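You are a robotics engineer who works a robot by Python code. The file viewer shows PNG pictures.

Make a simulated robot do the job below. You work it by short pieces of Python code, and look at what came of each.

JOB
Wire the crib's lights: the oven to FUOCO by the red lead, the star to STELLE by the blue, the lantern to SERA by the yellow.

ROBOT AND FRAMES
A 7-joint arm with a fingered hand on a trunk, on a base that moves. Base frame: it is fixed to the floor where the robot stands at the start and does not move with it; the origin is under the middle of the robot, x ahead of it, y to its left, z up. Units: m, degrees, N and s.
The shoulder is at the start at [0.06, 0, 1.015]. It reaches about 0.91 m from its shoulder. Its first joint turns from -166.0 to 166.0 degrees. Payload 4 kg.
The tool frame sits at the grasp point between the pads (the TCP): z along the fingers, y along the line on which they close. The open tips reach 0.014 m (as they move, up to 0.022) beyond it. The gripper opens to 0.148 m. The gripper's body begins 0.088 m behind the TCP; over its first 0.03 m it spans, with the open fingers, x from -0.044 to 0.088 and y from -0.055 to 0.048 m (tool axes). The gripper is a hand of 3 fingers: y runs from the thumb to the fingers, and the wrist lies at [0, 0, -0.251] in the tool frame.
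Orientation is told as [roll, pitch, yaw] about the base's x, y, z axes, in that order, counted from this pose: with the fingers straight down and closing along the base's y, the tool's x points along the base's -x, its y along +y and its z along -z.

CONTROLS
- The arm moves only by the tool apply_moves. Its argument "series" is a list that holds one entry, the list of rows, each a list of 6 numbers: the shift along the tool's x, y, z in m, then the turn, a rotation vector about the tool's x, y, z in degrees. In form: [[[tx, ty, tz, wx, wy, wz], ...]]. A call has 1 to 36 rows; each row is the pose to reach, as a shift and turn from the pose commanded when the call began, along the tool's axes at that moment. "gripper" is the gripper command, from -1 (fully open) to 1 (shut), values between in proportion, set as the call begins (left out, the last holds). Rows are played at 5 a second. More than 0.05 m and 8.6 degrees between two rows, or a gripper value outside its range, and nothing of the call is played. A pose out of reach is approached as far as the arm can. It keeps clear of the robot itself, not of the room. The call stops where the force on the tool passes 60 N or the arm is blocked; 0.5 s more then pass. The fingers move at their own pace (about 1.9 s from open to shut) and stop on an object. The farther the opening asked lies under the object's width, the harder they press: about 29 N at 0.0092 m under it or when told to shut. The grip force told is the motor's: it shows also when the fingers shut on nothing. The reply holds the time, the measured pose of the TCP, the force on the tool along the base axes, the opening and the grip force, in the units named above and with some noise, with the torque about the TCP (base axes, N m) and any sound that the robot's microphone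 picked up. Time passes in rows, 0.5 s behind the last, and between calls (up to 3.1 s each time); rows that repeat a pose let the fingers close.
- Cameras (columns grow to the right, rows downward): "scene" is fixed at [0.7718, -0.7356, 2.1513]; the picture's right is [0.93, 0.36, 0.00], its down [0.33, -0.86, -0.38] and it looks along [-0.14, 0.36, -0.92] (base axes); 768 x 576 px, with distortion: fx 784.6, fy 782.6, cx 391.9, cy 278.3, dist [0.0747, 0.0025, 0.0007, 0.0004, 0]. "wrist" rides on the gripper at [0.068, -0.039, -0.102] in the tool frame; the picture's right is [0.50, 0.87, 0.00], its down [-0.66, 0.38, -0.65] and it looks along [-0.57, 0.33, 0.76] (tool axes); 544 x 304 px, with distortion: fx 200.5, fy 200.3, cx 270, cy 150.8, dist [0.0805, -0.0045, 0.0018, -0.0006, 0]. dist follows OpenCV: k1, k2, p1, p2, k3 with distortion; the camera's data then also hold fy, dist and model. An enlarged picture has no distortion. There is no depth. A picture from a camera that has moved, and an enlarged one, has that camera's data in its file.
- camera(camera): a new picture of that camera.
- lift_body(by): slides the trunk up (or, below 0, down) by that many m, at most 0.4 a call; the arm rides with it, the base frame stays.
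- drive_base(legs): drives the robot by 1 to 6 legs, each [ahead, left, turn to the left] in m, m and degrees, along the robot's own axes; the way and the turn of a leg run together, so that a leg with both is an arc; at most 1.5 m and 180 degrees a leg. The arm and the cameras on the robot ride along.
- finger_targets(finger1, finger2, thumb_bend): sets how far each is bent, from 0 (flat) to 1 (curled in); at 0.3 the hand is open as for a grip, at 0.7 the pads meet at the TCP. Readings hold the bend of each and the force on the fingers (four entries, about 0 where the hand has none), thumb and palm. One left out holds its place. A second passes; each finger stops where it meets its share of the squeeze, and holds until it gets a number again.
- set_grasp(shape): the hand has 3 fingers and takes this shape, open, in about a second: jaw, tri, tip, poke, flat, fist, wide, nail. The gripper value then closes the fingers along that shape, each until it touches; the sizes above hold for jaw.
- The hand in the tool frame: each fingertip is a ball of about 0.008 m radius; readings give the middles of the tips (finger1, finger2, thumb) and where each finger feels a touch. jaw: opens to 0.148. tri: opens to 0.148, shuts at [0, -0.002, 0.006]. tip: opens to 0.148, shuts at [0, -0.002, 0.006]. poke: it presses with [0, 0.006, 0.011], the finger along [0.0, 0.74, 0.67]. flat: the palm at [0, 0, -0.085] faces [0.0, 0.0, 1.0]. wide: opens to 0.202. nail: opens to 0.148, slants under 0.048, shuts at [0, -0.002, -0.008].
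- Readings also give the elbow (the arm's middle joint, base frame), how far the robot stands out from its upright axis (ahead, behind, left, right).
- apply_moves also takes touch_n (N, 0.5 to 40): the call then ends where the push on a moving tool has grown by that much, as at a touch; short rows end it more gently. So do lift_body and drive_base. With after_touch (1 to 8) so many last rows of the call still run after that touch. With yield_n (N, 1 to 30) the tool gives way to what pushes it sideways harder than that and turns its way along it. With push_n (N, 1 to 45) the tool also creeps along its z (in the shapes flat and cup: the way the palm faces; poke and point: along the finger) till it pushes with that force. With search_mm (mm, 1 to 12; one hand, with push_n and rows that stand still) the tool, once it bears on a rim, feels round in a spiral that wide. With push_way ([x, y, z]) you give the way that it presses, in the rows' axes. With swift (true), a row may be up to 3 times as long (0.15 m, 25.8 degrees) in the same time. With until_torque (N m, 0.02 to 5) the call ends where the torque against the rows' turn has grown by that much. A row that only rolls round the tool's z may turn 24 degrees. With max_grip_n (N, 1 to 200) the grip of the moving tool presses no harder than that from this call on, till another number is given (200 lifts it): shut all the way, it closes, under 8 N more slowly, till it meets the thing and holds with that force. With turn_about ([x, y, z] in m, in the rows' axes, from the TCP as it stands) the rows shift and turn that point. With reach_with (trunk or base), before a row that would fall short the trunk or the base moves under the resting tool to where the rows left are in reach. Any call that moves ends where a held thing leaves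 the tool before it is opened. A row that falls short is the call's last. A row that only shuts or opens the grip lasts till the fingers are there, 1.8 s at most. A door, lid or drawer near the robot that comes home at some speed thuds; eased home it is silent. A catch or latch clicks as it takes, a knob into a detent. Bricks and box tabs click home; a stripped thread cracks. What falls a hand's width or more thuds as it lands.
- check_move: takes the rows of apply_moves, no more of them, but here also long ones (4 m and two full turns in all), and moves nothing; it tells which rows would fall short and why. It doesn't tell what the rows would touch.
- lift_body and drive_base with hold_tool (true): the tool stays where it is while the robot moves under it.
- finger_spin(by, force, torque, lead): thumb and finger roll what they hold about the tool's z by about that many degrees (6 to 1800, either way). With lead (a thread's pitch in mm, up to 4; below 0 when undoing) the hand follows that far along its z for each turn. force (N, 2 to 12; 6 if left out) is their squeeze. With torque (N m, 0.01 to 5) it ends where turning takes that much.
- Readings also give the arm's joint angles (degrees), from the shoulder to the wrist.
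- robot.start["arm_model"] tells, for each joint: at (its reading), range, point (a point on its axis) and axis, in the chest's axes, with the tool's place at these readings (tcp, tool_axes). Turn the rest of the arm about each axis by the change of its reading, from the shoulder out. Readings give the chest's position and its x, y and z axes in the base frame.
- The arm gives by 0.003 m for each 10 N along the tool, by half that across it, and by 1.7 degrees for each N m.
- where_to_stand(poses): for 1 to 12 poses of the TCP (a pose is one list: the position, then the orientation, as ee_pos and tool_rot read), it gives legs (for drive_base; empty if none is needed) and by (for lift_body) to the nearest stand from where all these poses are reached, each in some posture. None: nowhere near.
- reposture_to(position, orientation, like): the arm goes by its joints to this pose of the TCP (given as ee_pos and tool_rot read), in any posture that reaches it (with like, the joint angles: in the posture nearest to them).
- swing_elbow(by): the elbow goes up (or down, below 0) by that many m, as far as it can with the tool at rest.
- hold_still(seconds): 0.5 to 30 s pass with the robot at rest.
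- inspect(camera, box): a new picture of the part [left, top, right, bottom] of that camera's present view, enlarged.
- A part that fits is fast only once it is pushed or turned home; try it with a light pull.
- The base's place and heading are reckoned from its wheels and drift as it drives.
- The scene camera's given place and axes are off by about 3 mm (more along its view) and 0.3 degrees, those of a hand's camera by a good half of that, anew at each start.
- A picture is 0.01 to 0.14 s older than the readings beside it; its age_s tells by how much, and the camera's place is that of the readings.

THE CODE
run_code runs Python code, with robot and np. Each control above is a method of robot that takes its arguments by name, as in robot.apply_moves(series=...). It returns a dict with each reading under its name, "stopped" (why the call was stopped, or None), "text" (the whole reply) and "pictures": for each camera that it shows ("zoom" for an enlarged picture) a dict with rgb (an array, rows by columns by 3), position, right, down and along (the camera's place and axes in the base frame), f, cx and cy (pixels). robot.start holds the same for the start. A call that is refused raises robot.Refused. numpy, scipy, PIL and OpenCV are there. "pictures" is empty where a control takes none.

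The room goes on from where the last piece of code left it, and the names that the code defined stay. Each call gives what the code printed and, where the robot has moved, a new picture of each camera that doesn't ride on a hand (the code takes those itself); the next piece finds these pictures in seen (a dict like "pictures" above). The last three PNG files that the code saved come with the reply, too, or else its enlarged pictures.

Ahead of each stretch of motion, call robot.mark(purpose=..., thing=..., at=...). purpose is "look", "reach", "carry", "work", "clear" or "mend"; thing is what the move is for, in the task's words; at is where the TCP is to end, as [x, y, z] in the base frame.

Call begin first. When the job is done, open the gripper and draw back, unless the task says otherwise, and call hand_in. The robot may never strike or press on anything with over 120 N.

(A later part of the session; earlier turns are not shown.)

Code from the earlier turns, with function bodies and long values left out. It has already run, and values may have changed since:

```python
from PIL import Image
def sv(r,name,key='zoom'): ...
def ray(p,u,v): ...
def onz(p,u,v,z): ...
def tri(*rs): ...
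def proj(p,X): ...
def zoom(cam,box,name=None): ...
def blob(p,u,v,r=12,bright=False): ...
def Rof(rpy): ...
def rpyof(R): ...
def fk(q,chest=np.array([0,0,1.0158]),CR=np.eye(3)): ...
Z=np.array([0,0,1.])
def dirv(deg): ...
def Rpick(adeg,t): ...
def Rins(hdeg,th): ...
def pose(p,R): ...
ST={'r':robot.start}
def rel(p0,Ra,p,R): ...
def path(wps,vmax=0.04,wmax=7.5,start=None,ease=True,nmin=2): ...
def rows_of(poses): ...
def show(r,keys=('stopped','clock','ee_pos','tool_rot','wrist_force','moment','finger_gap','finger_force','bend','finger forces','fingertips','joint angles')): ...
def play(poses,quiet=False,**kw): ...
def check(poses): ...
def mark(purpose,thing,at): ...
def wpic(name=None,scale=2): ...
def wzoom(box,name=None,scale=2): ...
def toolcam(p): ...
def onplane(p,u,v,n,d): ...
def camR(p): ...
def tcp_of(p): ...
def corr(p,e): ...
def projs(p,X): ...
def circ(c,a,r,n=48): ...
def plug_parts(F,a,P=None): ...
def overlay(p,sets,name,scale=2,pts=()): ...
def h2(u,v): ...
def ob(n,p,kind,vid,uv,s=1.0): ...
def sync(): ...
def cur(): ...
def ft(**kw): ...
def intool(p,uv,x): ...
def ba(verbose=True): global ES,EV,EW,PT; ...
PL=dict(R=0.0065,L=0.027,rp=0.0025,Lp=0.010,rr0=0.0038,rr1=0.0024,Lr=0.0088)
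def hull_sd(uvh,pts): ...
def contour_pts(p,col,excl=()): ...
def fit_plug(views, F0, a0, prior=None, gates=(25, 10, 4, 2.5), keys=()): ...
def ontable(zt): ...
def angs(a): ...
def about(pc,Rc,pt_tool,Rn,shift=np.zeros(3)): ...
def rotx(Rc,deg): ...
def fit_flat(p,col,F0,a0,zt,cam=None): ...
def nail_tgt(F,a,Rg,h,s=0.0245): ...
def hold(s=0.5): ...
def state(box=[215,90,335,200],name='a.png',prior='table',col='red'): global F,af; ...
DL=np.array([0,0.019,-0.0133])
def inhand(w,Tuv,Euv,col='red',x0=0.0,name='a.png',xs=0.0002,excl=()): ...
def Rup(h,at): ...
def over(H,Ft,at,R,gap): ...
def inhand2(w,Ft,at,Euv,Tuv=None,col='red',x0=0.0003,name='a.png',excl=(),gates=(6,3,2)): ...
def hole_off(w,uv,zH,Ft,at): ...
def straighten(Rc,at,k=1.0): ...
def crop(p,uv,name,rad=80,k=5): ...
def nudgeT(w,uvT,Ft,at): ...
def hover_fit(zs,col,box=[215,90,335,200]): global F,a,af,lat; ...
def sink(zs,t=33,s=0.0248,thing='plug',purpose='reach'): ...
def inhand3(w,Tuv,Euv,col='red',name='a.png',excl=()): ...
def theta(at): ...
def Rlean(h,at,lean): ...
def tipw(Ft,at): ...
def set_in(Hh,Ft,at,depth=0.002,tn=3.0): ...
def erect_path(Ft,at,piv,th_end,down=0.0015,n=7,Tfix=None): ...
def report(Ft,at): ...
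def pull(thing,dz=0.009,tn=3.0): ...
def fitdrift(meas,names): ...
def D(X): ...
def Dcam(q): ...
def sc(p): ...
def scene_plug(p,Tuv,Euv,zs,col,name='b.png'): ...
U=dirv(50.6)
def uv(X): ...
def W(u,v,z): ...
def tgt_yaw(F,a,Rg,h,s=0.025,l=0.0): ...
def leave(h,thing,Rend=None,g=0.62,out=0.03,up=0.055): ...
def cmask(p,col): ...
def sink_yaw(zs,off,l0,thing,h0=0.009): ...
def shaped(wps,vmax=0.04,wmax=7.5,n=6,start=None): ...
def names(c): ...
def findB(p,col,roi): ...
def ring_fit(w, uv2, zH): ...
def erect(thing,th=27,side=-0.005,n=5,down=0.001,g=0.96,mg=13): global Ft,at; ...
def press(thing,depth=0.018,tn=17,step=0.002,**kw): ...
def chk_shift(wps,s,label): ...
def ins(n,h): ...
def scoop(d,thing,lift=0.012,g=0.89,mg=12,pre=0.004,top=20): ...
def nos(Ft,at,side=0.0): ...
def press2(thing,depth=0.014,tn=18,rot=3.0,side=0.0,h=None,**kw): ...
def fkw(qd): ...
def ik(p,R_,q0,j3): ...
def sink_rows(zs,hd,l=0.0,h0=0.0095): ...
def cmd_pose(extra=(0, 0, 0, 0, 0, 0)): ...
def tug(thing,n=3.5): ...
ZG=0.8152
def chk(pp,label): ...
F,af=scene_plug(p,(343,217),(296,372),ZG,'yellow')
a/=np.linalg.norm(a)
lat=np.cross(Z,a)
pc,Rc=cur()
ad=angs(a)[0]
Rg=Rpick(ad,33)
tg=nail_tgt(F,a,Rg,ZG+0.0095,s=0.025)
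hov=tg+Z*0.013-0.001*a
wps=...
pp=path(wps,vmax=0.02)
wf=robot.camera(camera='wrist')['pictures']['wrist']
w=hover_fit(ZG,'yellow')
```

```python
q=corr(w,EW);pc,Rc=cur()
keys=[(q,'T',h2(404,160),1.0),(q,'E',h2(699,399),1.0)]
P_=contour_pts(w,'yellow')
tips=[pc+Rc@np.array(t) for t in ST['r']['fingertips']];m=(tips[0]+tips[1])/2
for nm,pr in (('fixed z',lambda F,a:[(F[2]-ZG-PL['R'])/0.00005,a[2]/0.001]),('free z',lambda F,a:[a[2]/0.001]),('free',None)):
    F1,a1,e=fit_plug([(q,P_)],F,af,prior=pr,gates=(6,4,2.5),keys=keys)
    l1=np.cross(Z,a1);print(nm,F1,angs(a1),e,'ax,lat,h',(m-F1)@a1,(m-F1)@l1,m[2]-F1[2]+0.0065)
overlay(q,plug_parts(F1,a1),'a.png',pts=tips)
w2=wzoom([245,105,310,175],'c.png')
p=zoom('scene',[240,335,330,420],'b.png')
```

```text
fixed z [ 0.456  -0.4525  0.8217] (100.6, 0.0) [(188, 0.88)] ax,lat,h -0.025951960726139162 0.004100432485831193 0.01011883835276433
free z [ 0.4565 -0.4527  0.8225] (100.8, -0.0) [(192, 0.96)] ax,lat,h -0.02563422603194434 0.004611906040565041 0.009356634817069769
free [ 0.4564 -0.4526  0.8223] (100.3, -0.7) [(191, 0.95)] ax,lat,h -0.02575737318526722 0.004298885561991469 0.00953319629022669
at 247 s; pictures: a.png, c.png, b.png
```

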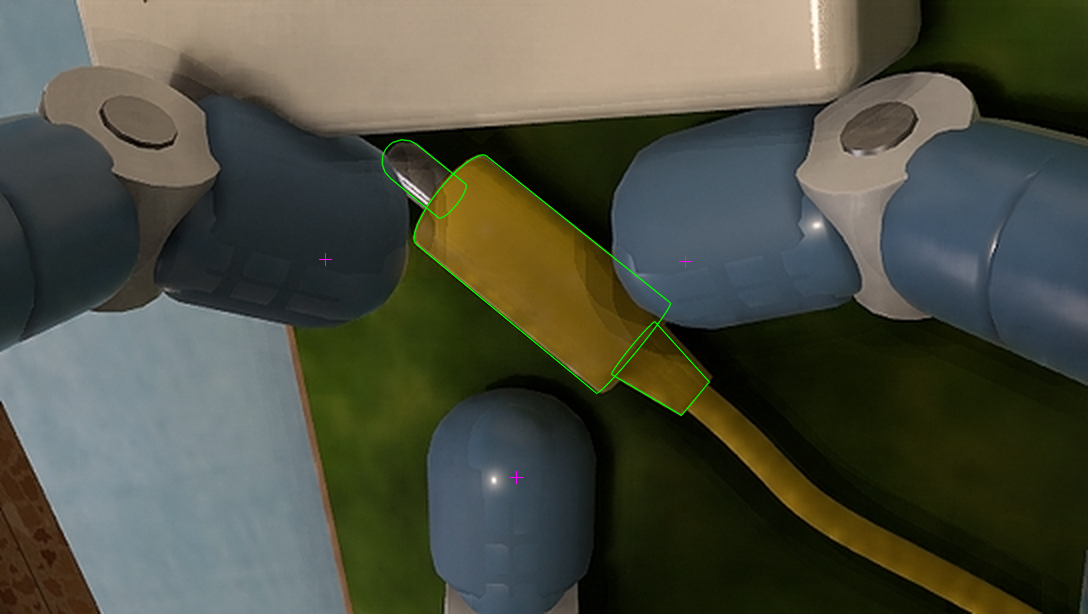

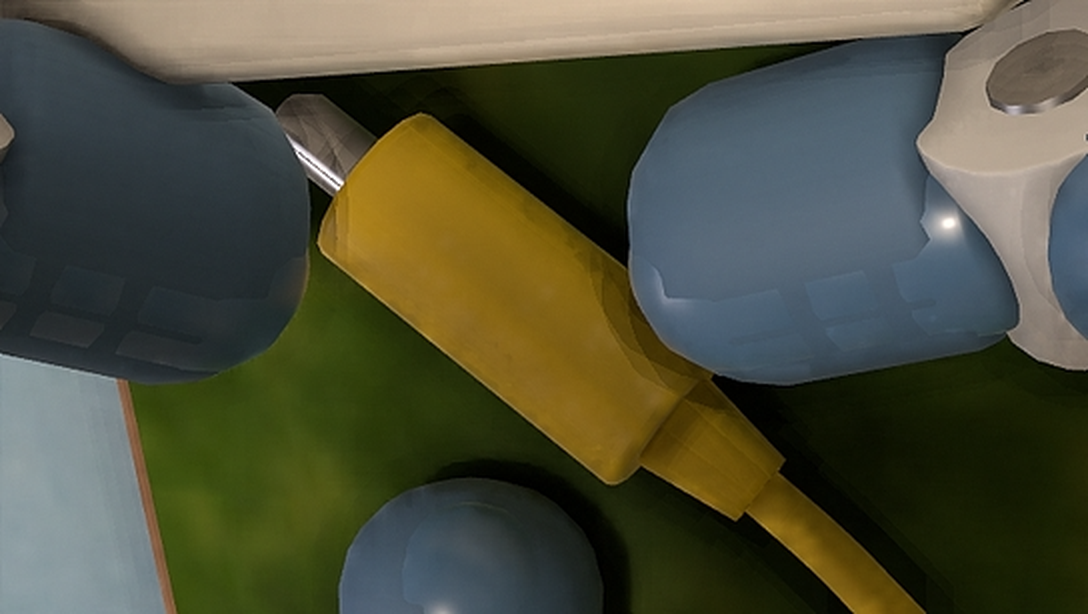

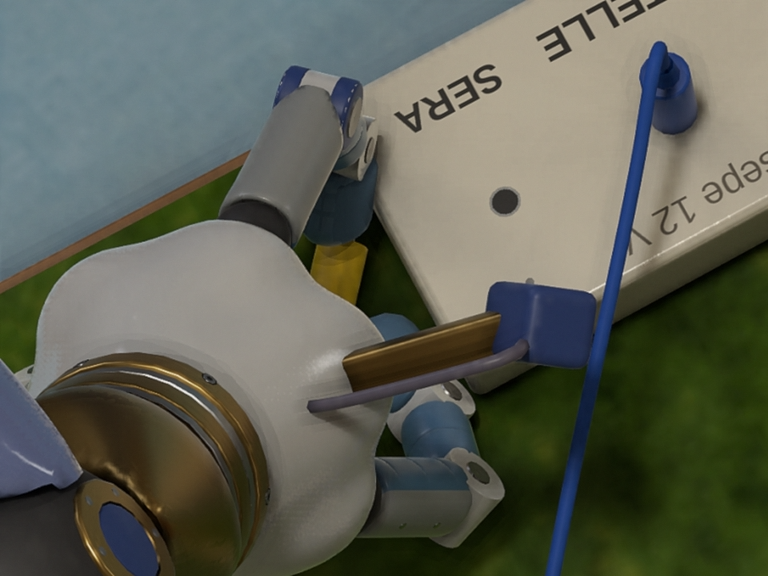

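```python
qs=sc(seen['scene'])
for px in ((216,552),(243,535),(269,521)): print(np.round(uv(onz(qs,*px,0.96)),3))
d=-lat*0.0012+a*0.0003-Z*0.0005
_mark=mark
def mark_m(purpose,thing,at_): _mark('mend',thing,at_)
mark=mark_m
try:
    r=scoop(d,'yellow plug that slipped out: pick it up',top=15)
finally:
    mark=_mark
sync()
w=wzoom([215,90,335,200],'a.png')
```

```text
[-0.471  0.274]
[-0.429  0.272]
[-0.388  0.274]
wrist [-0.4129  0.1812] 1.0100800301695156
{'stopped': None, 'clock': 249.3, 'ee_pos': [0.4576, -0.464, 0.8415], 'tool_rot': [-47.6, 0.4, -172.6], 'wrist_force': [-0.2, 0.2, -1.0], 'moment': [0.05, -0.01, 0.0], 'finger_gap': 0.014, 'finger_force': 8.2, 'bend': [0.73, 0.72, 0.6], 'finger forces': [5.8, 6.2, 0.0, 0.1, 1.2, 0.0], 'fingertips': [[0.0117, 0.0048, -0.0092], [-0.0133, 0.0056, -0.0097], [-0.0003, -0.0118, -0.011]], 'joint angles': [-91.2, -72.3, -123.2, 63.5, -24.0, 104.8, 44.5]}
['touch: [[0.0061, 0.0064, -0.0055], [-0.0066, 0.0067, -0.0044], [-0.0001, -0.0066, -0.0047]]', "joints allow a turn about the tool's z of: [140.0, -220.0]"]
at 249 s; pictures: scene, a.png
```

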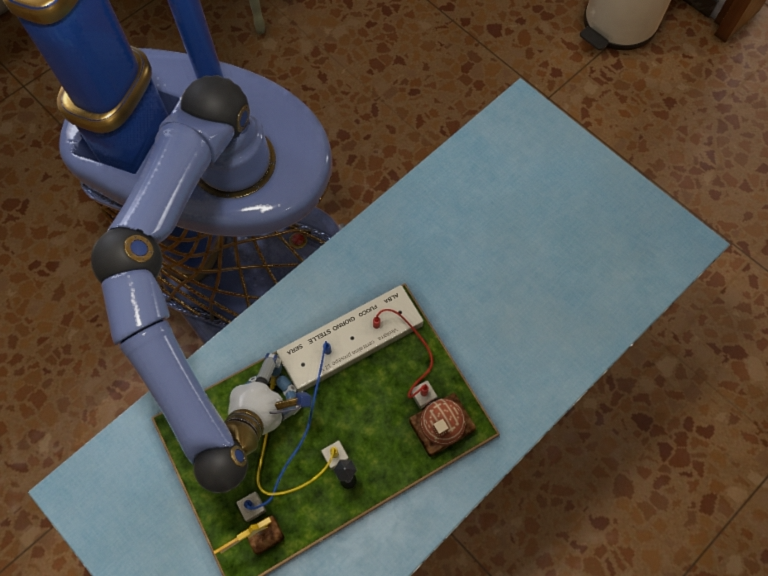

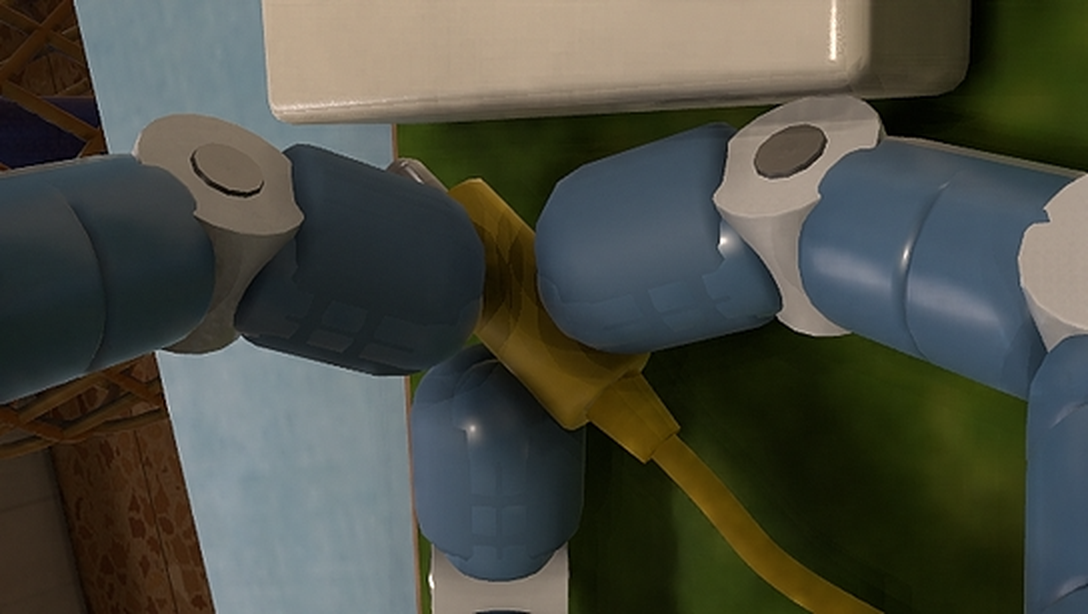

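```python
Ft,at=inhand3(w,h2(405,178),h2(664,446),'yellow')
nh=np.array([0,-at[2],at[1]])
for t in ST['r']['fingertips']:
    d_=np.array(t)-Ft;print('ball s',-d_@at,'n',d_@nh,'x',d_[0])
pc,Rc=cur();print(pc,uv(pc),'tip',uv(tipw(Ft,at)),tipw(Ft,at)[2])
```

```text
keys [-0.0005 -0.014   0.0128] [-0.0005  0.0198 -0.0148] 0.04364180017590825 theta 50.78954161276812
fit [-0.0001 -0.0083  0.0074] [ 0.0023 -0.7751  0.6319] [(101, 1.11)] theta 50.81045685475434 side 0.13222397579498124
  s 0.0195 x 0.0063 n 0.0007
  s 0.0191 x -0.0064 n -0.0004
  s 0.009 x 0.0001 n 0.0083
ball s 0.0206195639382199 n 0.004561900967403629 x 0.011847242413812875
ball s 0.021613246777881585 n 0.004443920906448425 x -0.013152757586187124
ball s 0.008918693117518089 n 0.016446315477534886 x -0.00015275758618712548
[ 0.4578 -0.4643  0.8402] [-0.2831  0.0466] tip [-0.2705  0.033 ] 0.8425018605209489
at 249 s; pictures: a.png
```

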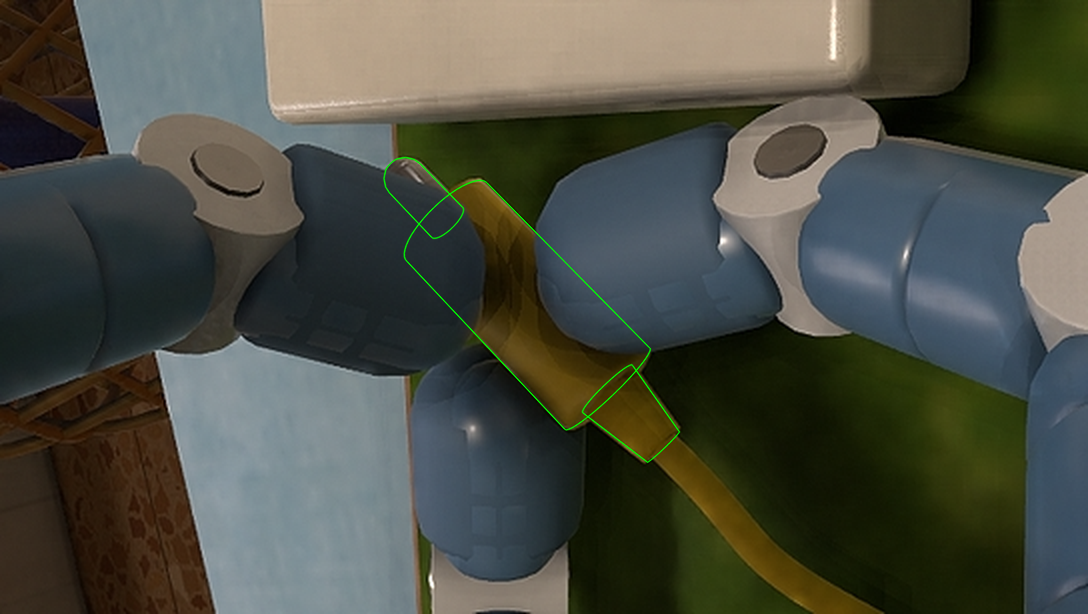

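```python
h=118
H=np.array([0.4956,-0.4328,0.8444])
Ri=Rlean(h,nos(Ft,at),16); hovS=over(H,Ft,at,Ri,0.008)
print(hovS,uv(hovS),rpyof(Ri))
wp=[(pc+Z*0.028-0.002*U,Rpick(100,33)),(W(-0.272,0.052,0.884),Rpick(109,-3)),(hovS+Z*0.007-0.008*U,Rpick(h-1,-29)),(hovS,Ri)]
pp=path(wp,vmax=0.02)
for P_,R_ in pp: print(np.round(uv(P_),3),round(P_[2],3),np.round(rpyof(R_),0),'tip',np.round(uv(P_+R_@(Ft+0.01*at)),3),round((P_+R_@(Ft+0.01*at))[2],3))
t=robot.check_move(series=[rows_of(pp)])['text'];print(t)
ex=[(hovS-Z*0.011,Ri),(np.r_[H[:2],H[2]+0.020]+0.005*dirv(h),Rpick(h,-28)),(np.r_[H[:2],H[2]+0.020],Rpick(h,-20)),(np.r_[H[:2],H[2]+0.020],Rpick(h,-12)),(np.r_[H[:2],H[2]+0.010],Rpick(h,-12))]
chk(pp+ex,'all')
assert t.startswith('every row is in reach')
mark('mend','yellow plug back to SERA',hovS)
r=play(pp);sync()
w0=wzoom([215,90,335,200],'a.png'); w=wzoom([225,95,285,140],'c.png')
```

```text
[ 0.4982 -0.4375  0.8728] [-0.2367  0.0608] [  34.8105   -0.     -152.    ]
[-0.284  0.046] 0.849 [ -44.    0. -172.] tip [-0.27   0.031] 0.85
[-0.285  0.046] 0.864 [ -37.    0. -171.] tip [-0.271  0.031] 0.862
[-0.285  0.047] 0.871 [ -29.   -0. -169.] tip [-0.272  0.031] 0.867
[-0.284  0.047] 0.876 [ -22.   -0. -168.] tip [-0.271  0.031] 0.869
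[-0.281  0.048] 0.88 [ -15.    0. -166.] tip [-0.27   0.033] 0.871
[-0.278  0.05 ] 0.882 [  -8.    0. -164.] tip [-0.268  0.035] 0.871
[-0.274  0.051] 0.884 [  -1.    0. -162.] tip [-0.265  0.038] 0.87
[-0.27   0.053] 0.884 [   6.   -0. -160.] tip [-0.262  0.04 ] 0.868
[-0.263  0.056] 0.883 [  13.   -0. -158.] tip [-0.257  0.044] 0.866
[-0.255  0.058] 0.882 [  20.    0. -155.] tip [-0.251  0.049] 0.864
[-0.246  0.06 ] 0.88 [  28.    0. -153.] tip [-0.243  0.053] 0.861
[-0.24   0.061] 0.876 [  33.   -0. -152.] tip [-0.238  0.055] 0.856
[-0.237  0.061] 0.873 [  35.   -0. -152.] tip [-0.235  0.056] 0.852
every row is in reach
fingertips at the last pose, as now bent (base frame): [[0.509, -0.43, 0.884], [0.487, -0.442, 0.885], [0.491, -0.422, 0.876]]
all 18 : every row is in reach
{'stopped': None, 'clock': 252.4, 'ee_pos': [0.498, -0.4365, 0.8752], 'tool_rot': [34.4, -0.1, -152.3], 'wrist_force': [-0.7, -0.5, 0.6], 'moment': [-0.02, -0.01, 0.0], 'finger_gap': 0.0105, 'finger_force': 8.3, 'bend': [0.73, 0.73, 0.61], 'finger forces': [6.6, 6.9, 0.0, 0.0, 2.2, 0.1], 'fingertips': [[0.0119, 0.0049, -0.0085], [-0.0122, 0.0054, -0.0087], [0.0001, -0.0097, -0.0111]], 'joint angles': [-84.9, -18.7, -122.0, 138.0, -97.0, 26.5, 108.1]}
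['touch: [[0.0054, 0.0062, -0.0063], [-0.0055, 0.0061, -0.0064], [0.0001, -0.0045, -0.0036]]', "joints allow a turn about the tool's z of: [60.0, -280.0]"]
at 253 s; pictures: scene, a.png, c.png
```

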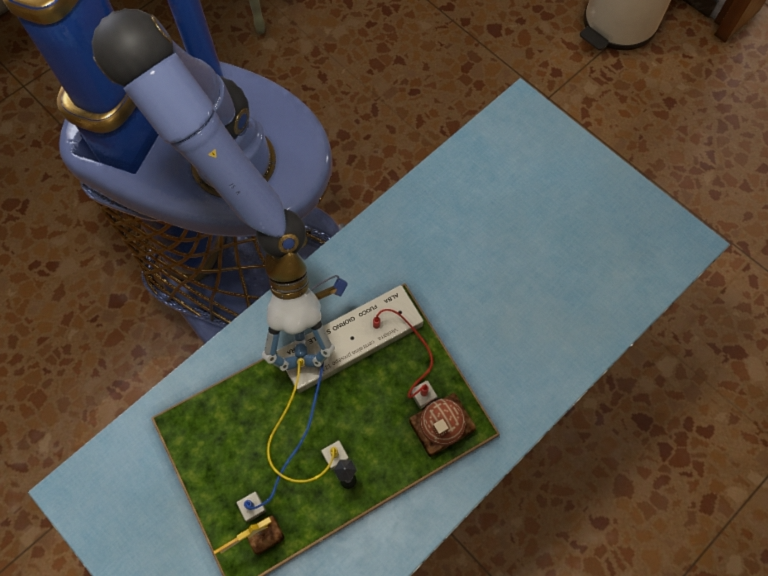

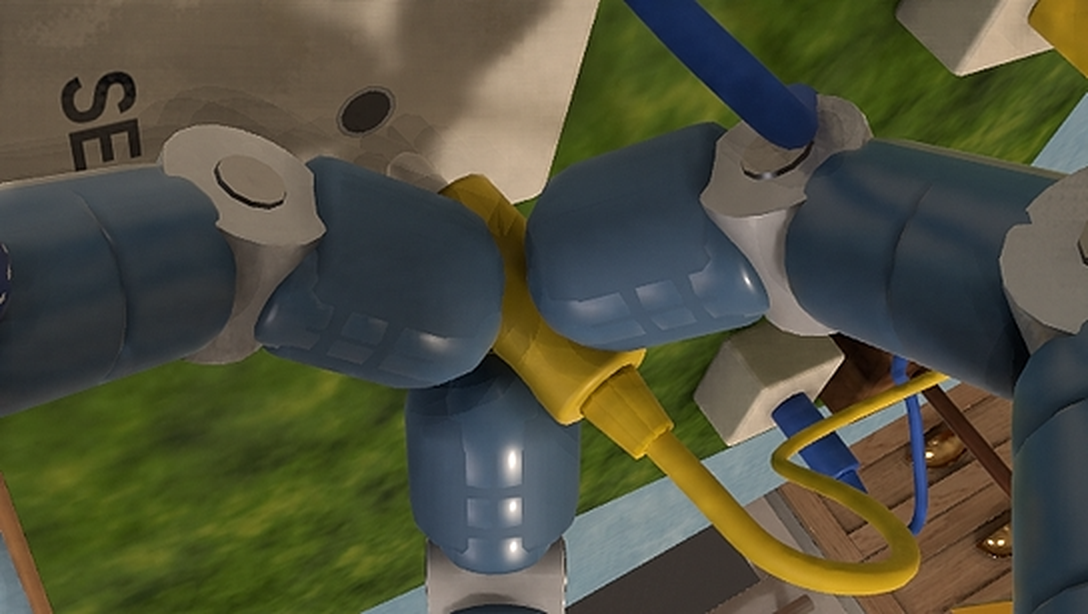

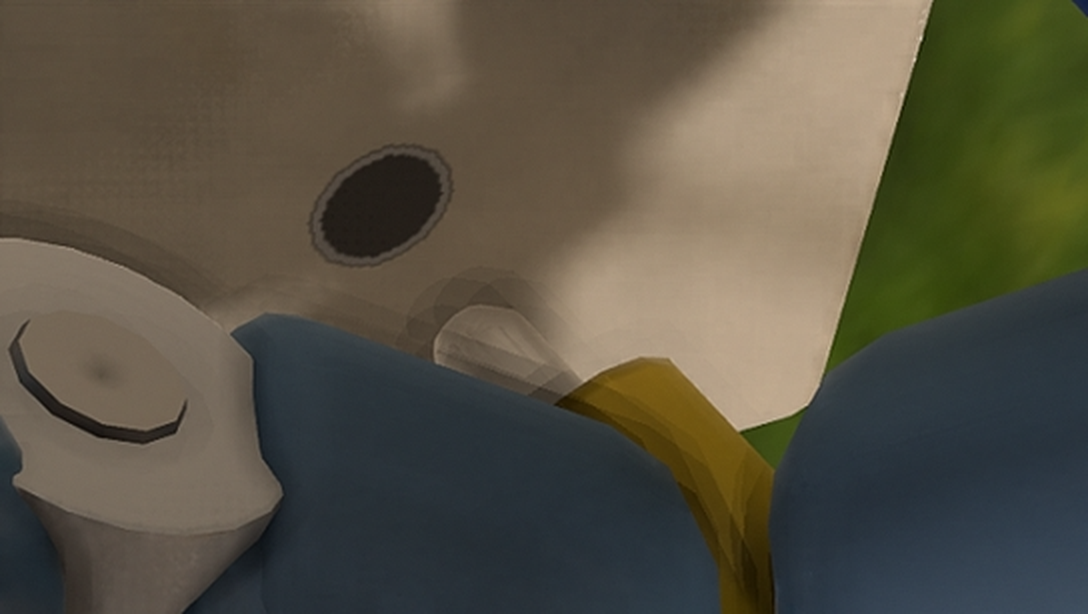

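```python
Ft,at=inhand3(w0,h2(407,173),h2(657,441),'yellow')
Ft,at=nudgeT(w,h2(483,354),Ft,at)
print(ring_fit(w,(381,205),H[2]))
Hh,Tw,aw=hole_off(w,h2(381,205),H[2],Ft,at)
print(Ft,at,theta(at),Hh-H, cur()[0])
```

```text
keys [-0.0001 -0.014   0.0134] [-0.0001  0.0186 -0.0149] 0.04316950686525372 theta 48.99694677357004
fit [-0.0001 -0.0083  0.0084] [-0.0019 -0.7588  0.6514] [(104, 0.84)] theta 49.354999082980115 side -0.10629365530812367
  s 0.0206 x 0.0054 n 0.0017
  s 0.0206 x -0.0055 n 0.0019
  s 0.0107 x 0.0002 n 0.0066
(array([ 0.4948, -0.4321,  0.8444]), np.float64(0.0032443023127807793), np.float64(4.4106916281445264e-05))
hole [ 0.4949 -0.432   0.8444] tip [ 0.4946 -0.4327  0.852 ] d [ 0.0003  0.0007 -0.0076] axis [-0.118   0.227  -0.9667] tilt 14.823535951988946
[-0.     -0.0082  0.0085] [ 0.0021 -0.7566  0.6539] 49.163027734217586 [-0.0007  0.0008  0.    ] [ 0.4967 -0.4368  0.8733]
at 253 s; pictures: a.png
```

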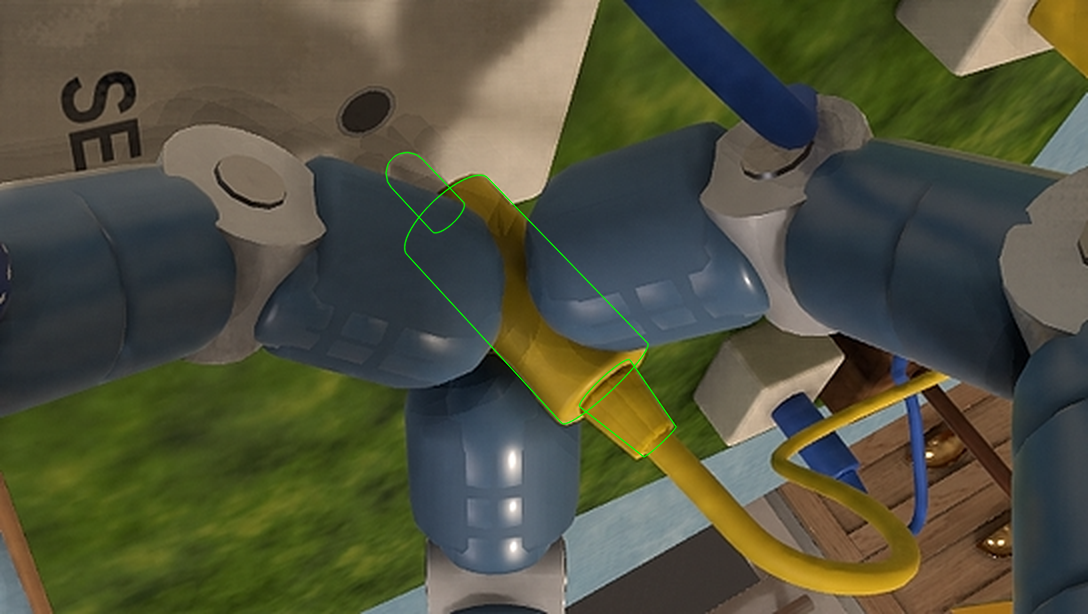

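```python
pp=set_in(Hh,Ft,at,depth=0.003)
mark('carry','yellow plug into SERA',pp[-1][0])
r=play(pp,touch_n=3);sync()
w0=wzoom([215,90,335,200],'a.png'); w=wzoom([240,108,270,131],'c.png')
print(cur()[0],tipw(Ft,at)-Hh)
```

```text
{'stopped': "stopped in row 7: the force on the tool changed by as much as was asked; the commanded pose now lies on the row's line, as far along as the tool got", 'clock': 254.5, 'ee_pos': [0.4996, -0.4362, 0.8654], 'tool_rot': [34.4, -0.1, -152.3], 'wrist_force': [-1.1, -0.1, 0.2], 'moment': [0.01, -0.01, -0.01], 'finger_gap': 0.0089, 'finger_force': 1.8, 'bend': [0.72, 0.72, 0.61], 'finger forces': [3.6, 3.7, 0.0, 0.1, 0.4, 0.0], 'fingertips': [[0.0111, 0.0053, -0.0069], [-0.0133, 0.0058, -0.0075], [-0.0003, -0.0099, -0.0102]], 'joint angles': [-85.6, -21.5, -122.2, 138.5, -101.4, 28.8, 112.0]}
['touch: [[0.0051, 0.0071, -0.0041], [-0.0068, 0.0068, -0.0043], -]', "joints allow a turn about the tool's z of: [60.0, -290.0]", "stopped in row 7: the force on the tool changed by as much as was asked; the commanded pose now lies on the row's line, as far along as the tool got"]
[ 0.4982 -0.437   0.8638] [ 0.0015 -0.0016  0.0006]
at 254 s; pictures: scene, a.png, c.png
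```

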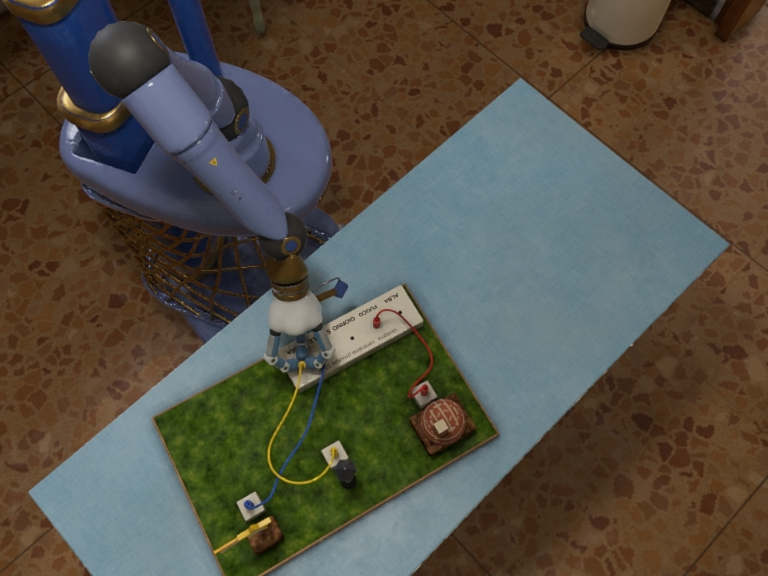

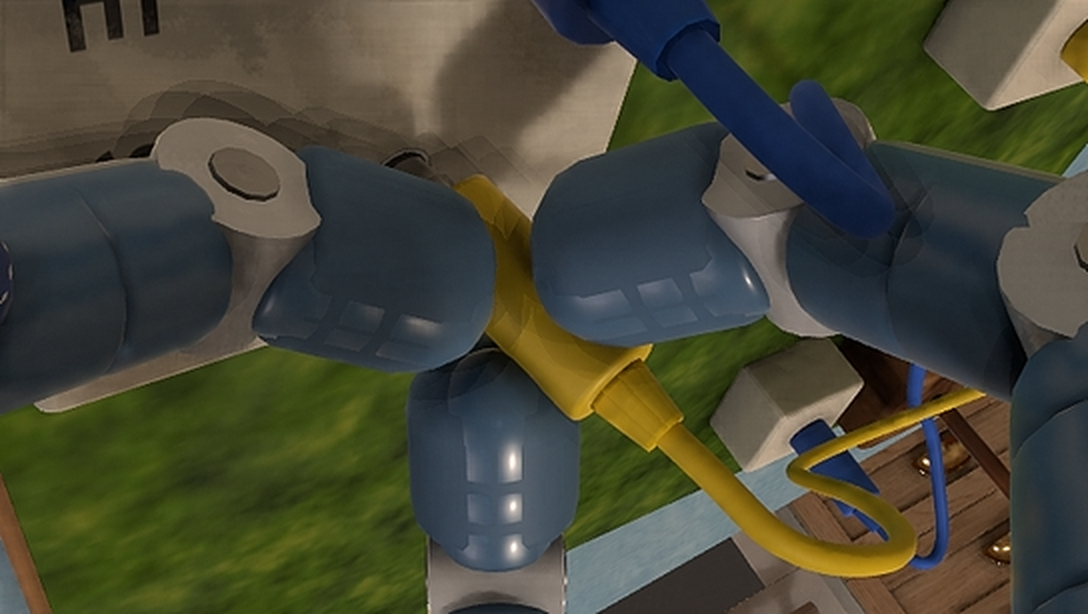

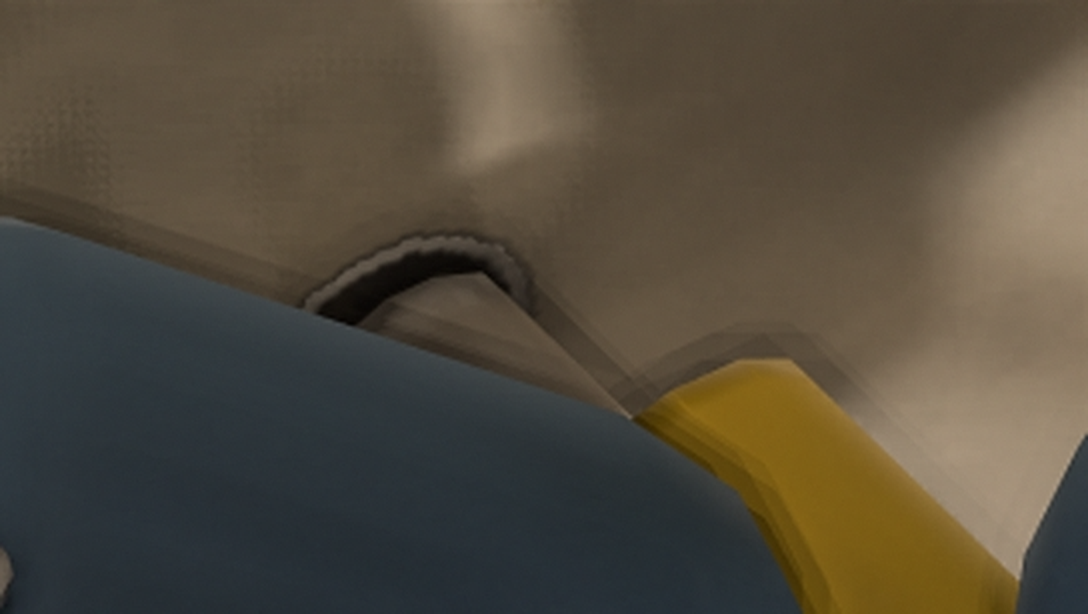

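```python
Ft,at=inhand3(w0,h2(410,175),h2(668,434),'yellow')
pc,Rc=cur();q=corr(w,EW)
Hn=onz(q,*h2(402,353),H[2]);Pn=onz(q,*h2(420,362),H[2])
print('Hn',Hn,'Pn-Hn',Pn-Hn,'tip-Hn',tipw(Ft,at)-Hn,'lean',np.degrees(np.arccos(-(Rc@at)[2])))
overlay(q,plug_parts(pc+Rc@Ft,Rc@at),'c.png',pts=[Hn,tipw(Ft,at)])
```

```text
keys [-0.0007 -0.0134  0.0142] [-0.0007  0.0208 -0.0123] 0.04323801004543246 theta 52.149974997324854
fit [-0.0008 -0.0074  0.0094] [-0.0068 -0.7945  0.6072] [(103, 0.81)] theta 52.61032382074312 side -0.38910817997360103
  s 0.0197 x 0.0058 n 0.0019
  s 0.0195 x -0.0061 n 0.0023
Hn [ 0.4957 -0.4339  0.8444] Pn-Hn [ 0.0001 -0.0008  0.    ] tip-Hn [ 0.0003 -0.0008  0.0004] lean 18.222448842154908
at 254 s; pictures: a.png, c.png
```

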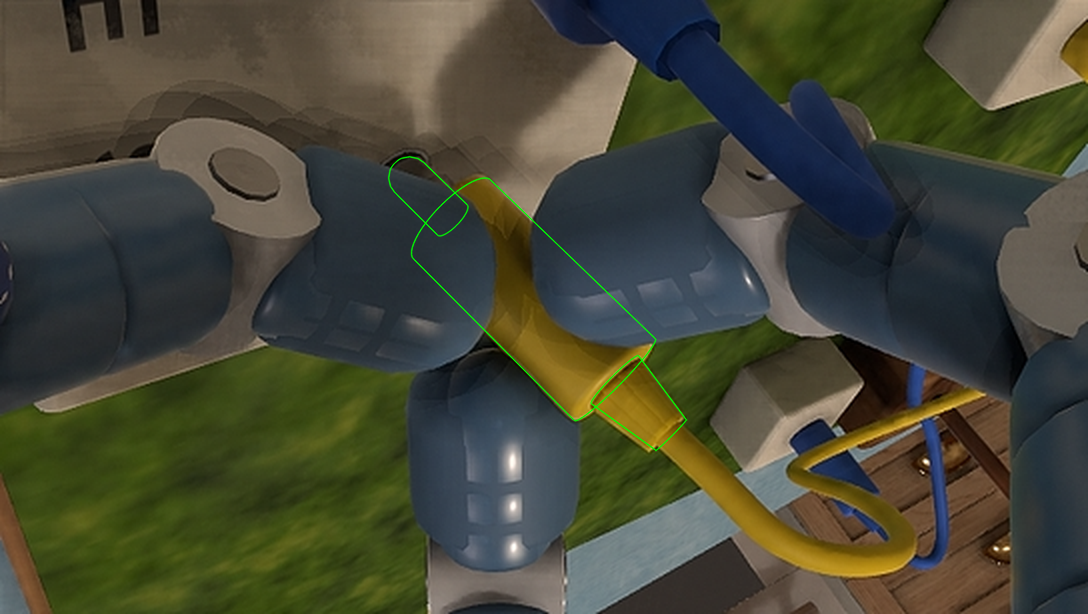

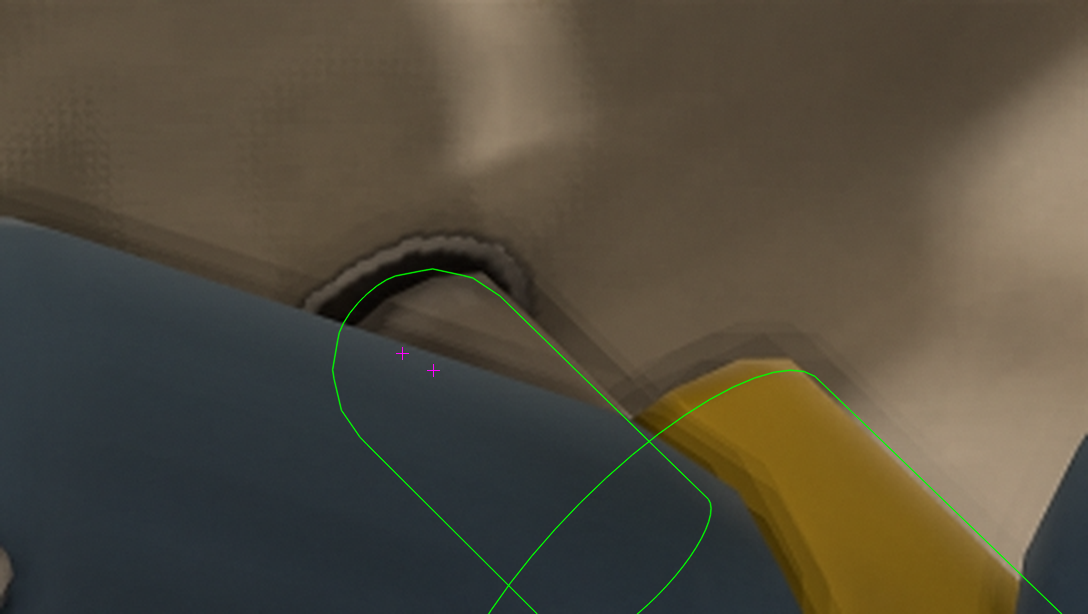

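```python
nh=np.array([0,-at[2],at[1]])
piv=Ft-0.0197*at+0.0015*nh
Tf=tipw(Ft,at)+0.7*(Hn-Pn)
pp,Ft2,at2=erect_path(Ft,at,piv,27,down=0.0,n=6,Tfix=Tf)
dz=[0.0007,0.0015,0.0022,0.003,0.0037,0.004]
pp=[(p-Z*d,R) for (p,R),d in zip(pp,dz)]
for p,R in pp: print(np.round(p,4),np.round(rpyof(R),1))
t=robot.check_move(series=[rows_of(pp)])['text'];print(t);assert t.startswith('every row is in reach')
mark('work','yellow plug at SERA: stand the plug upright',pp[-1][0])
r=play(pp);sync()
Ft,at=Ft2,at2
w0=wzoom([215,90,335,200],'a.png'); w=wzoom([245,105,285,135],'c.png')
p=zoom('scene',[270,325,350,385],'b.png')
```

```text
[ 0.4976 -0.4356  0.8635] [  33.5   -0.  -152.2]
[ 0.4967 -0.434   0.8631] [  32.1    0.1 -152.2]
[ 0.4959 -0.4324  0.8627] [  30.7    0.2 -152.2]
[ 0.495  -0.4308  0.8621] [  29.3    0.2 -152.2]
[ 0.4941 -0.4292  0.8616] [  27.9    0.3 -152.2]
[ 0.4936 -0.4282  0.8613] [  27.     0.4 -152.2]
every row is in reach
fingertips at the last pose, as now bent (base frame): [[0.504, -0.422, 0.871], [0.483, -0.433, 0.872], [0.487, -0.414, 0.866]]
{'stopped': 'stopped in row 3: the held thing left the tool; the commanded pose is now the measured one', 'clock': 255.3, 'ee_pos': [0.4992, -0.4336, 0.8647], 'tool_rot': [33.7, -0.1, -152.2], 'wrist_force': [0.6, -1.2, -0.3], 'moment': [0.0, -0.01, 0.01], 'finger_gap': 0.0089, 'finger_force': 0.0, 'bend': [0.72, 0.72, 0.61], 'finger forces': [2.4, 2.8, 0.0, 0.0, 0.0, 0.0], 'fingertips': [[0.0118, 0.0069, -0.0065], [-0.0116, 0.007, -0.0065], [-0.0001, -0.0115, -0.0085]], 'joint angles': [-85.6, -21.2, -122.3, 138.4, -99.9, 28.2, 110.6]}
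['touch: [[0.0071, 0.0089, -0.003], [-0.0062, 0.0079, -0.003], -]', "joints allow a turn about the tool's z of: [60.0, -290.0]", 'stopped in row 3: the held thing left the tool; the commanded pose is now the measured one']
at 255 s; pictures: scene, a.png, c.png, b.png
```

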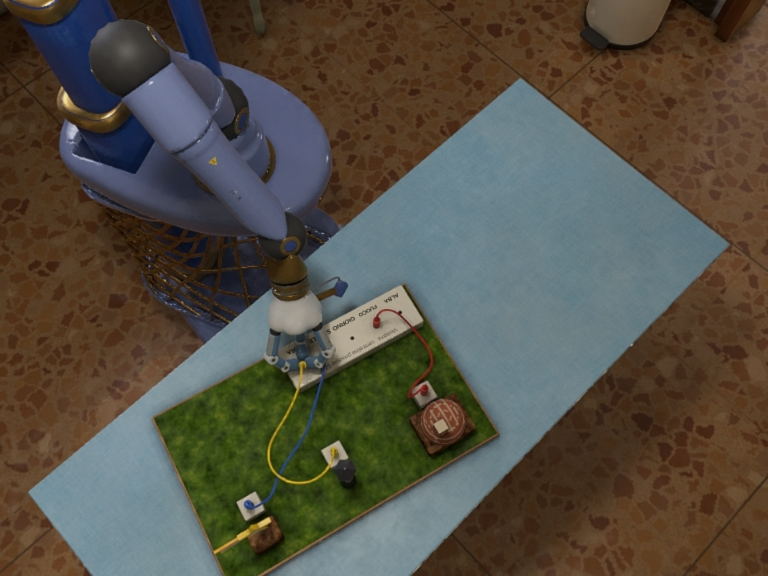

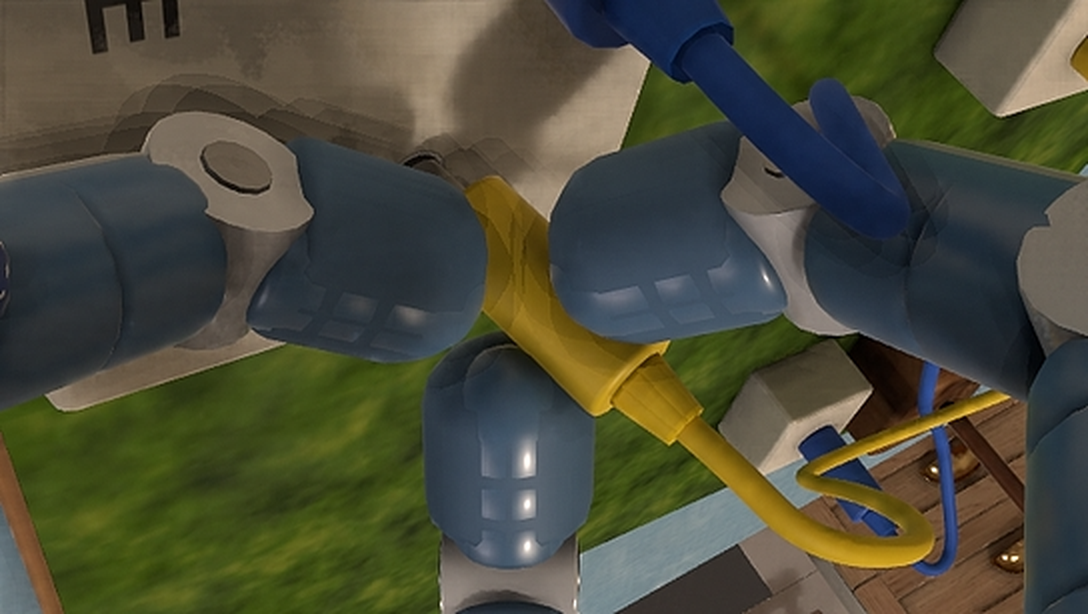

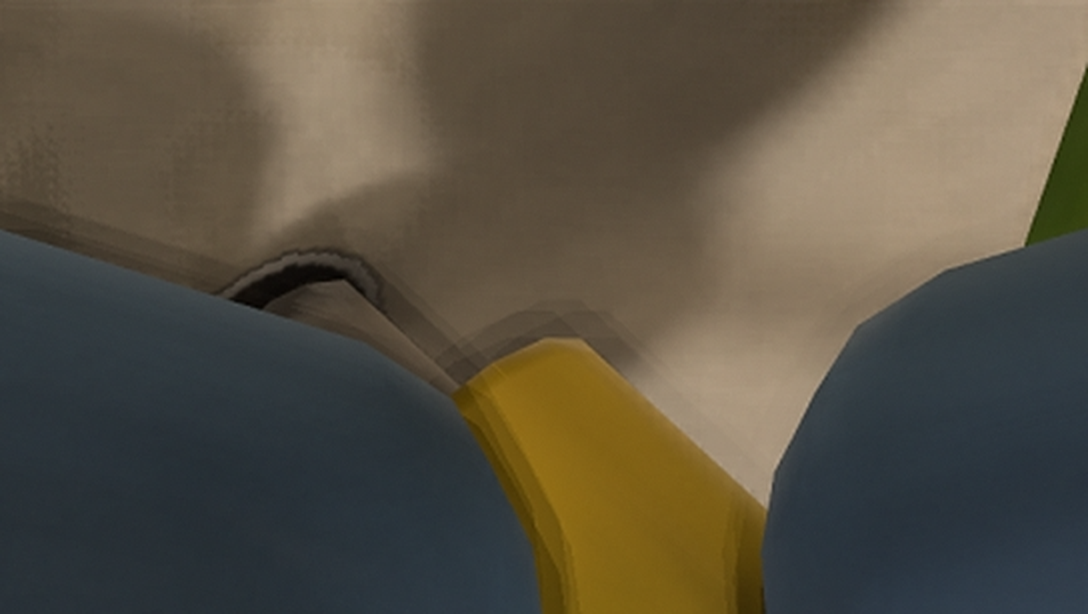

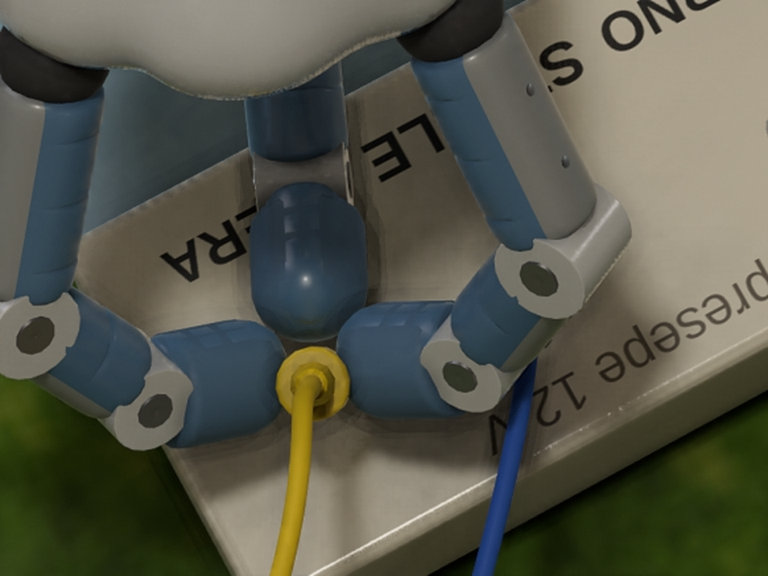

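```python
Ft,at=inhand3(w0,h2(427,177),h2(686,426),'yellow')
pc,Rc=cur();q=corr(w,EW)
nh=np.array([0,-at[2],at[1]])
for t in ST['r']['fingertips']:
    d_=np.array(t)-Ft;print('ball s',-d_@at,'n',d_@nh,'x',d_[0])
Hn=onz(q,*h2(283,339),H[2]);Pn=onz(q,*h2(297,346),H[2])
print(pc,'Hn',Hn,'Pn-Hn',Pn-Hn,'tip-Hn',tipw(Ft,at)-Hn,'lean',np.degrees(np.arccos(-(Rc@at)[2])),Rc@at)
overlay(q,plug_parts(pc+Rc@Ft,Rc@at),'c.png',pts=[Hn,tipw(Ft,at)])
```

```text
keys [ 0.0001 -0.0115  0.0143] [ 0.0001  0.023  -0.0106] 0.04246915691518882 theta 54.13041241339341
fit [-0.0002 -0.0056  0.0097] [-0.0112 -0.813   0.5821] [(122, 1.06)] theta 54.397207736377055 side -0.6436226311446657
  s 0.0192 x 0.0071 n 0.0018
  s 0.0183 x -0.0062 n 0.0024
ball s 0.019712959058845514 n 0.005855869175303296 x 0.011983149604120346
ball s 0.019531406679380935 n 0.005797656588827745 x -0.011416850395879653
ball s 0.005783948842334721 n 0.018193027269647753 x 8.314960412034621e-05
[ 0.4971 -0.435   0.8644] Hn [ 0.4953 -0.4344  0.8444] Pn-Hn [ 0.0001 -0.0008  0.    ] tip-Hn [0.0006 0.0011 0.0018] lean 20.694294225479286 [-0.1752  0.3069 -0.9355]
at 255 s; pictures: a.png, c.png
```

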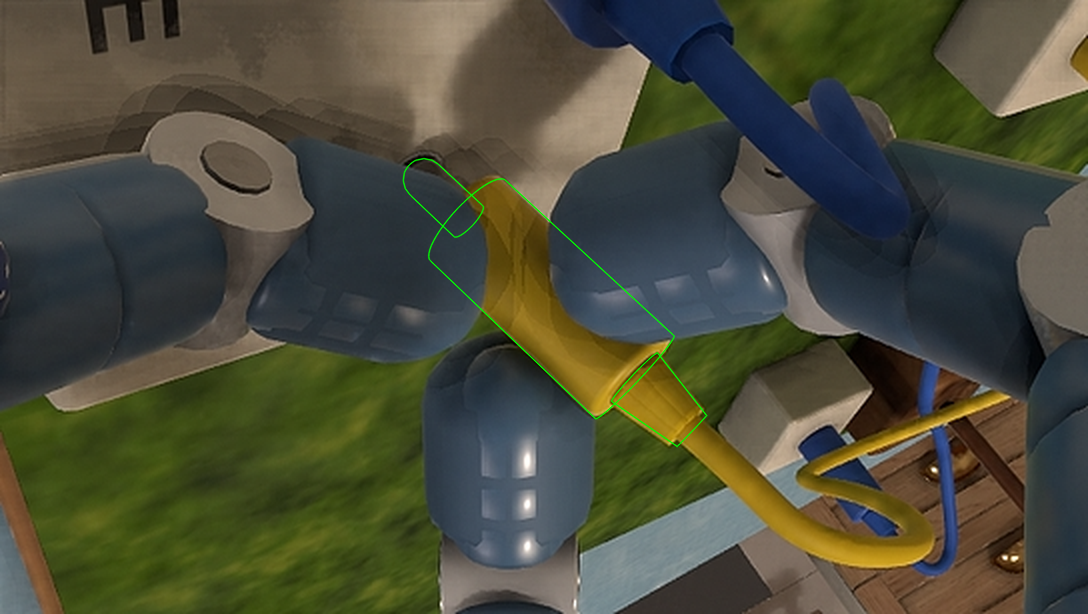

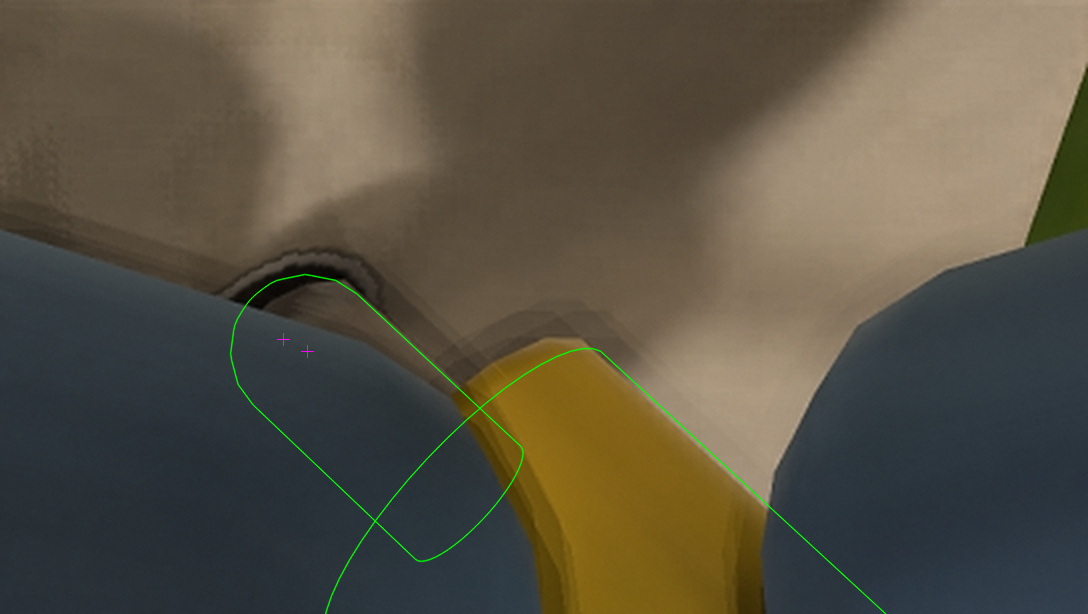

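```python
at_b=at.copy();at_b[0]=-0.005;at_b/=np.linalg.norm(at_b)
Ft_b=Ft+0.0006*at_b
piv=Ft_b-0.0195*at_b+0.0015*nh
Tf=tipw(Ft_b,at_b)+0.7*(Hn-Pn)
pp,Ft2,at2=erect_path(Ft_b,at_b,piv,27,down=0.0,n=6,Tfix=Tf)
dz=[0.0006,0.0013,0.002,0.0028,0.0036,0.004]
pp=[(p-Z*d,R) for (p,R),d in zip(pp,dz)]
for p,R in pp: print(np.round(p,4),np.round(rpyof(R),1))
t=robot.check_move(series=[rows_of(pp)])['text'];print(t);assert t.startswith('every row is in reach')
mark('work','yellow plug at SERA: stand the plug upright',pp[-1][0])
r=play(pp);sync()
Ft,at=Ft2,at2
w0=wzoom([215,90,335,200],'a.png'); w=wzoom([245,105,285,135],'c.png')
p=zoom('scene',[270,325,350,385],'b.png')
```

```text
[ 0.4965 -0.4334  0.8642] [  32.9    0.  -152.1]
[ 0.4955 -0.4316  0.864 ] [  31.6    0.1 -152.1]
[ 0.4945 -0.4299  0.8638] [  30.4    0.2 -152. ]
[ 0.4936 -0.4281  0.8633] [  29.1    0.2 -152. ]
[ 0.4926 -0.4263  0.8627] [  27.8    0.3 -152. ]
[ 0.492  -0.4253  0.8623] [  27.     0.3 -152. ]
every row is in reach
fingertips at the last pose, as now bent (base frame): [[0.505, -0.421, 0.873], [0.484, -0.432, 0.873], [0.487, -0.412, 0.865]]
{'stopped': None, 'clock': 257.0, 'ee_pos': [0.4942, -0.4239, 0.8644], 'tool_rot': [27.3, 0.3, -152.1], 'wrist_force': [0.5, -1.7, 2.5], 'moment': [-0.03, 0.03, -0.04], 'finger_gap': 0.009, 'finger_force': 0.0, 'bend': [0.72, 0.72, 0.61], 'finger forces': [7.9, 8.5, 0.0, 0.0, 0.0, 0.0], 'fingertips': [[0.0118, 0.0069, -0.0065], [-0.0116, 0.007, -0.0065], [-0.0001, -0.0115, -0.0085]], 'joint angles': [-82.6, -21.3, -119.6, 135.4, -79.4, 27.2, 90.4]}
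['touch: [[0.0064, 0.0088, -0.0019], [-0.0067, 0.0079, -0.0018], -]', "joints allow a turn about the tool's z of: [90.0, -260.0]"]
at 257 s; pictures: scene, a.png, c.png, b.png
```

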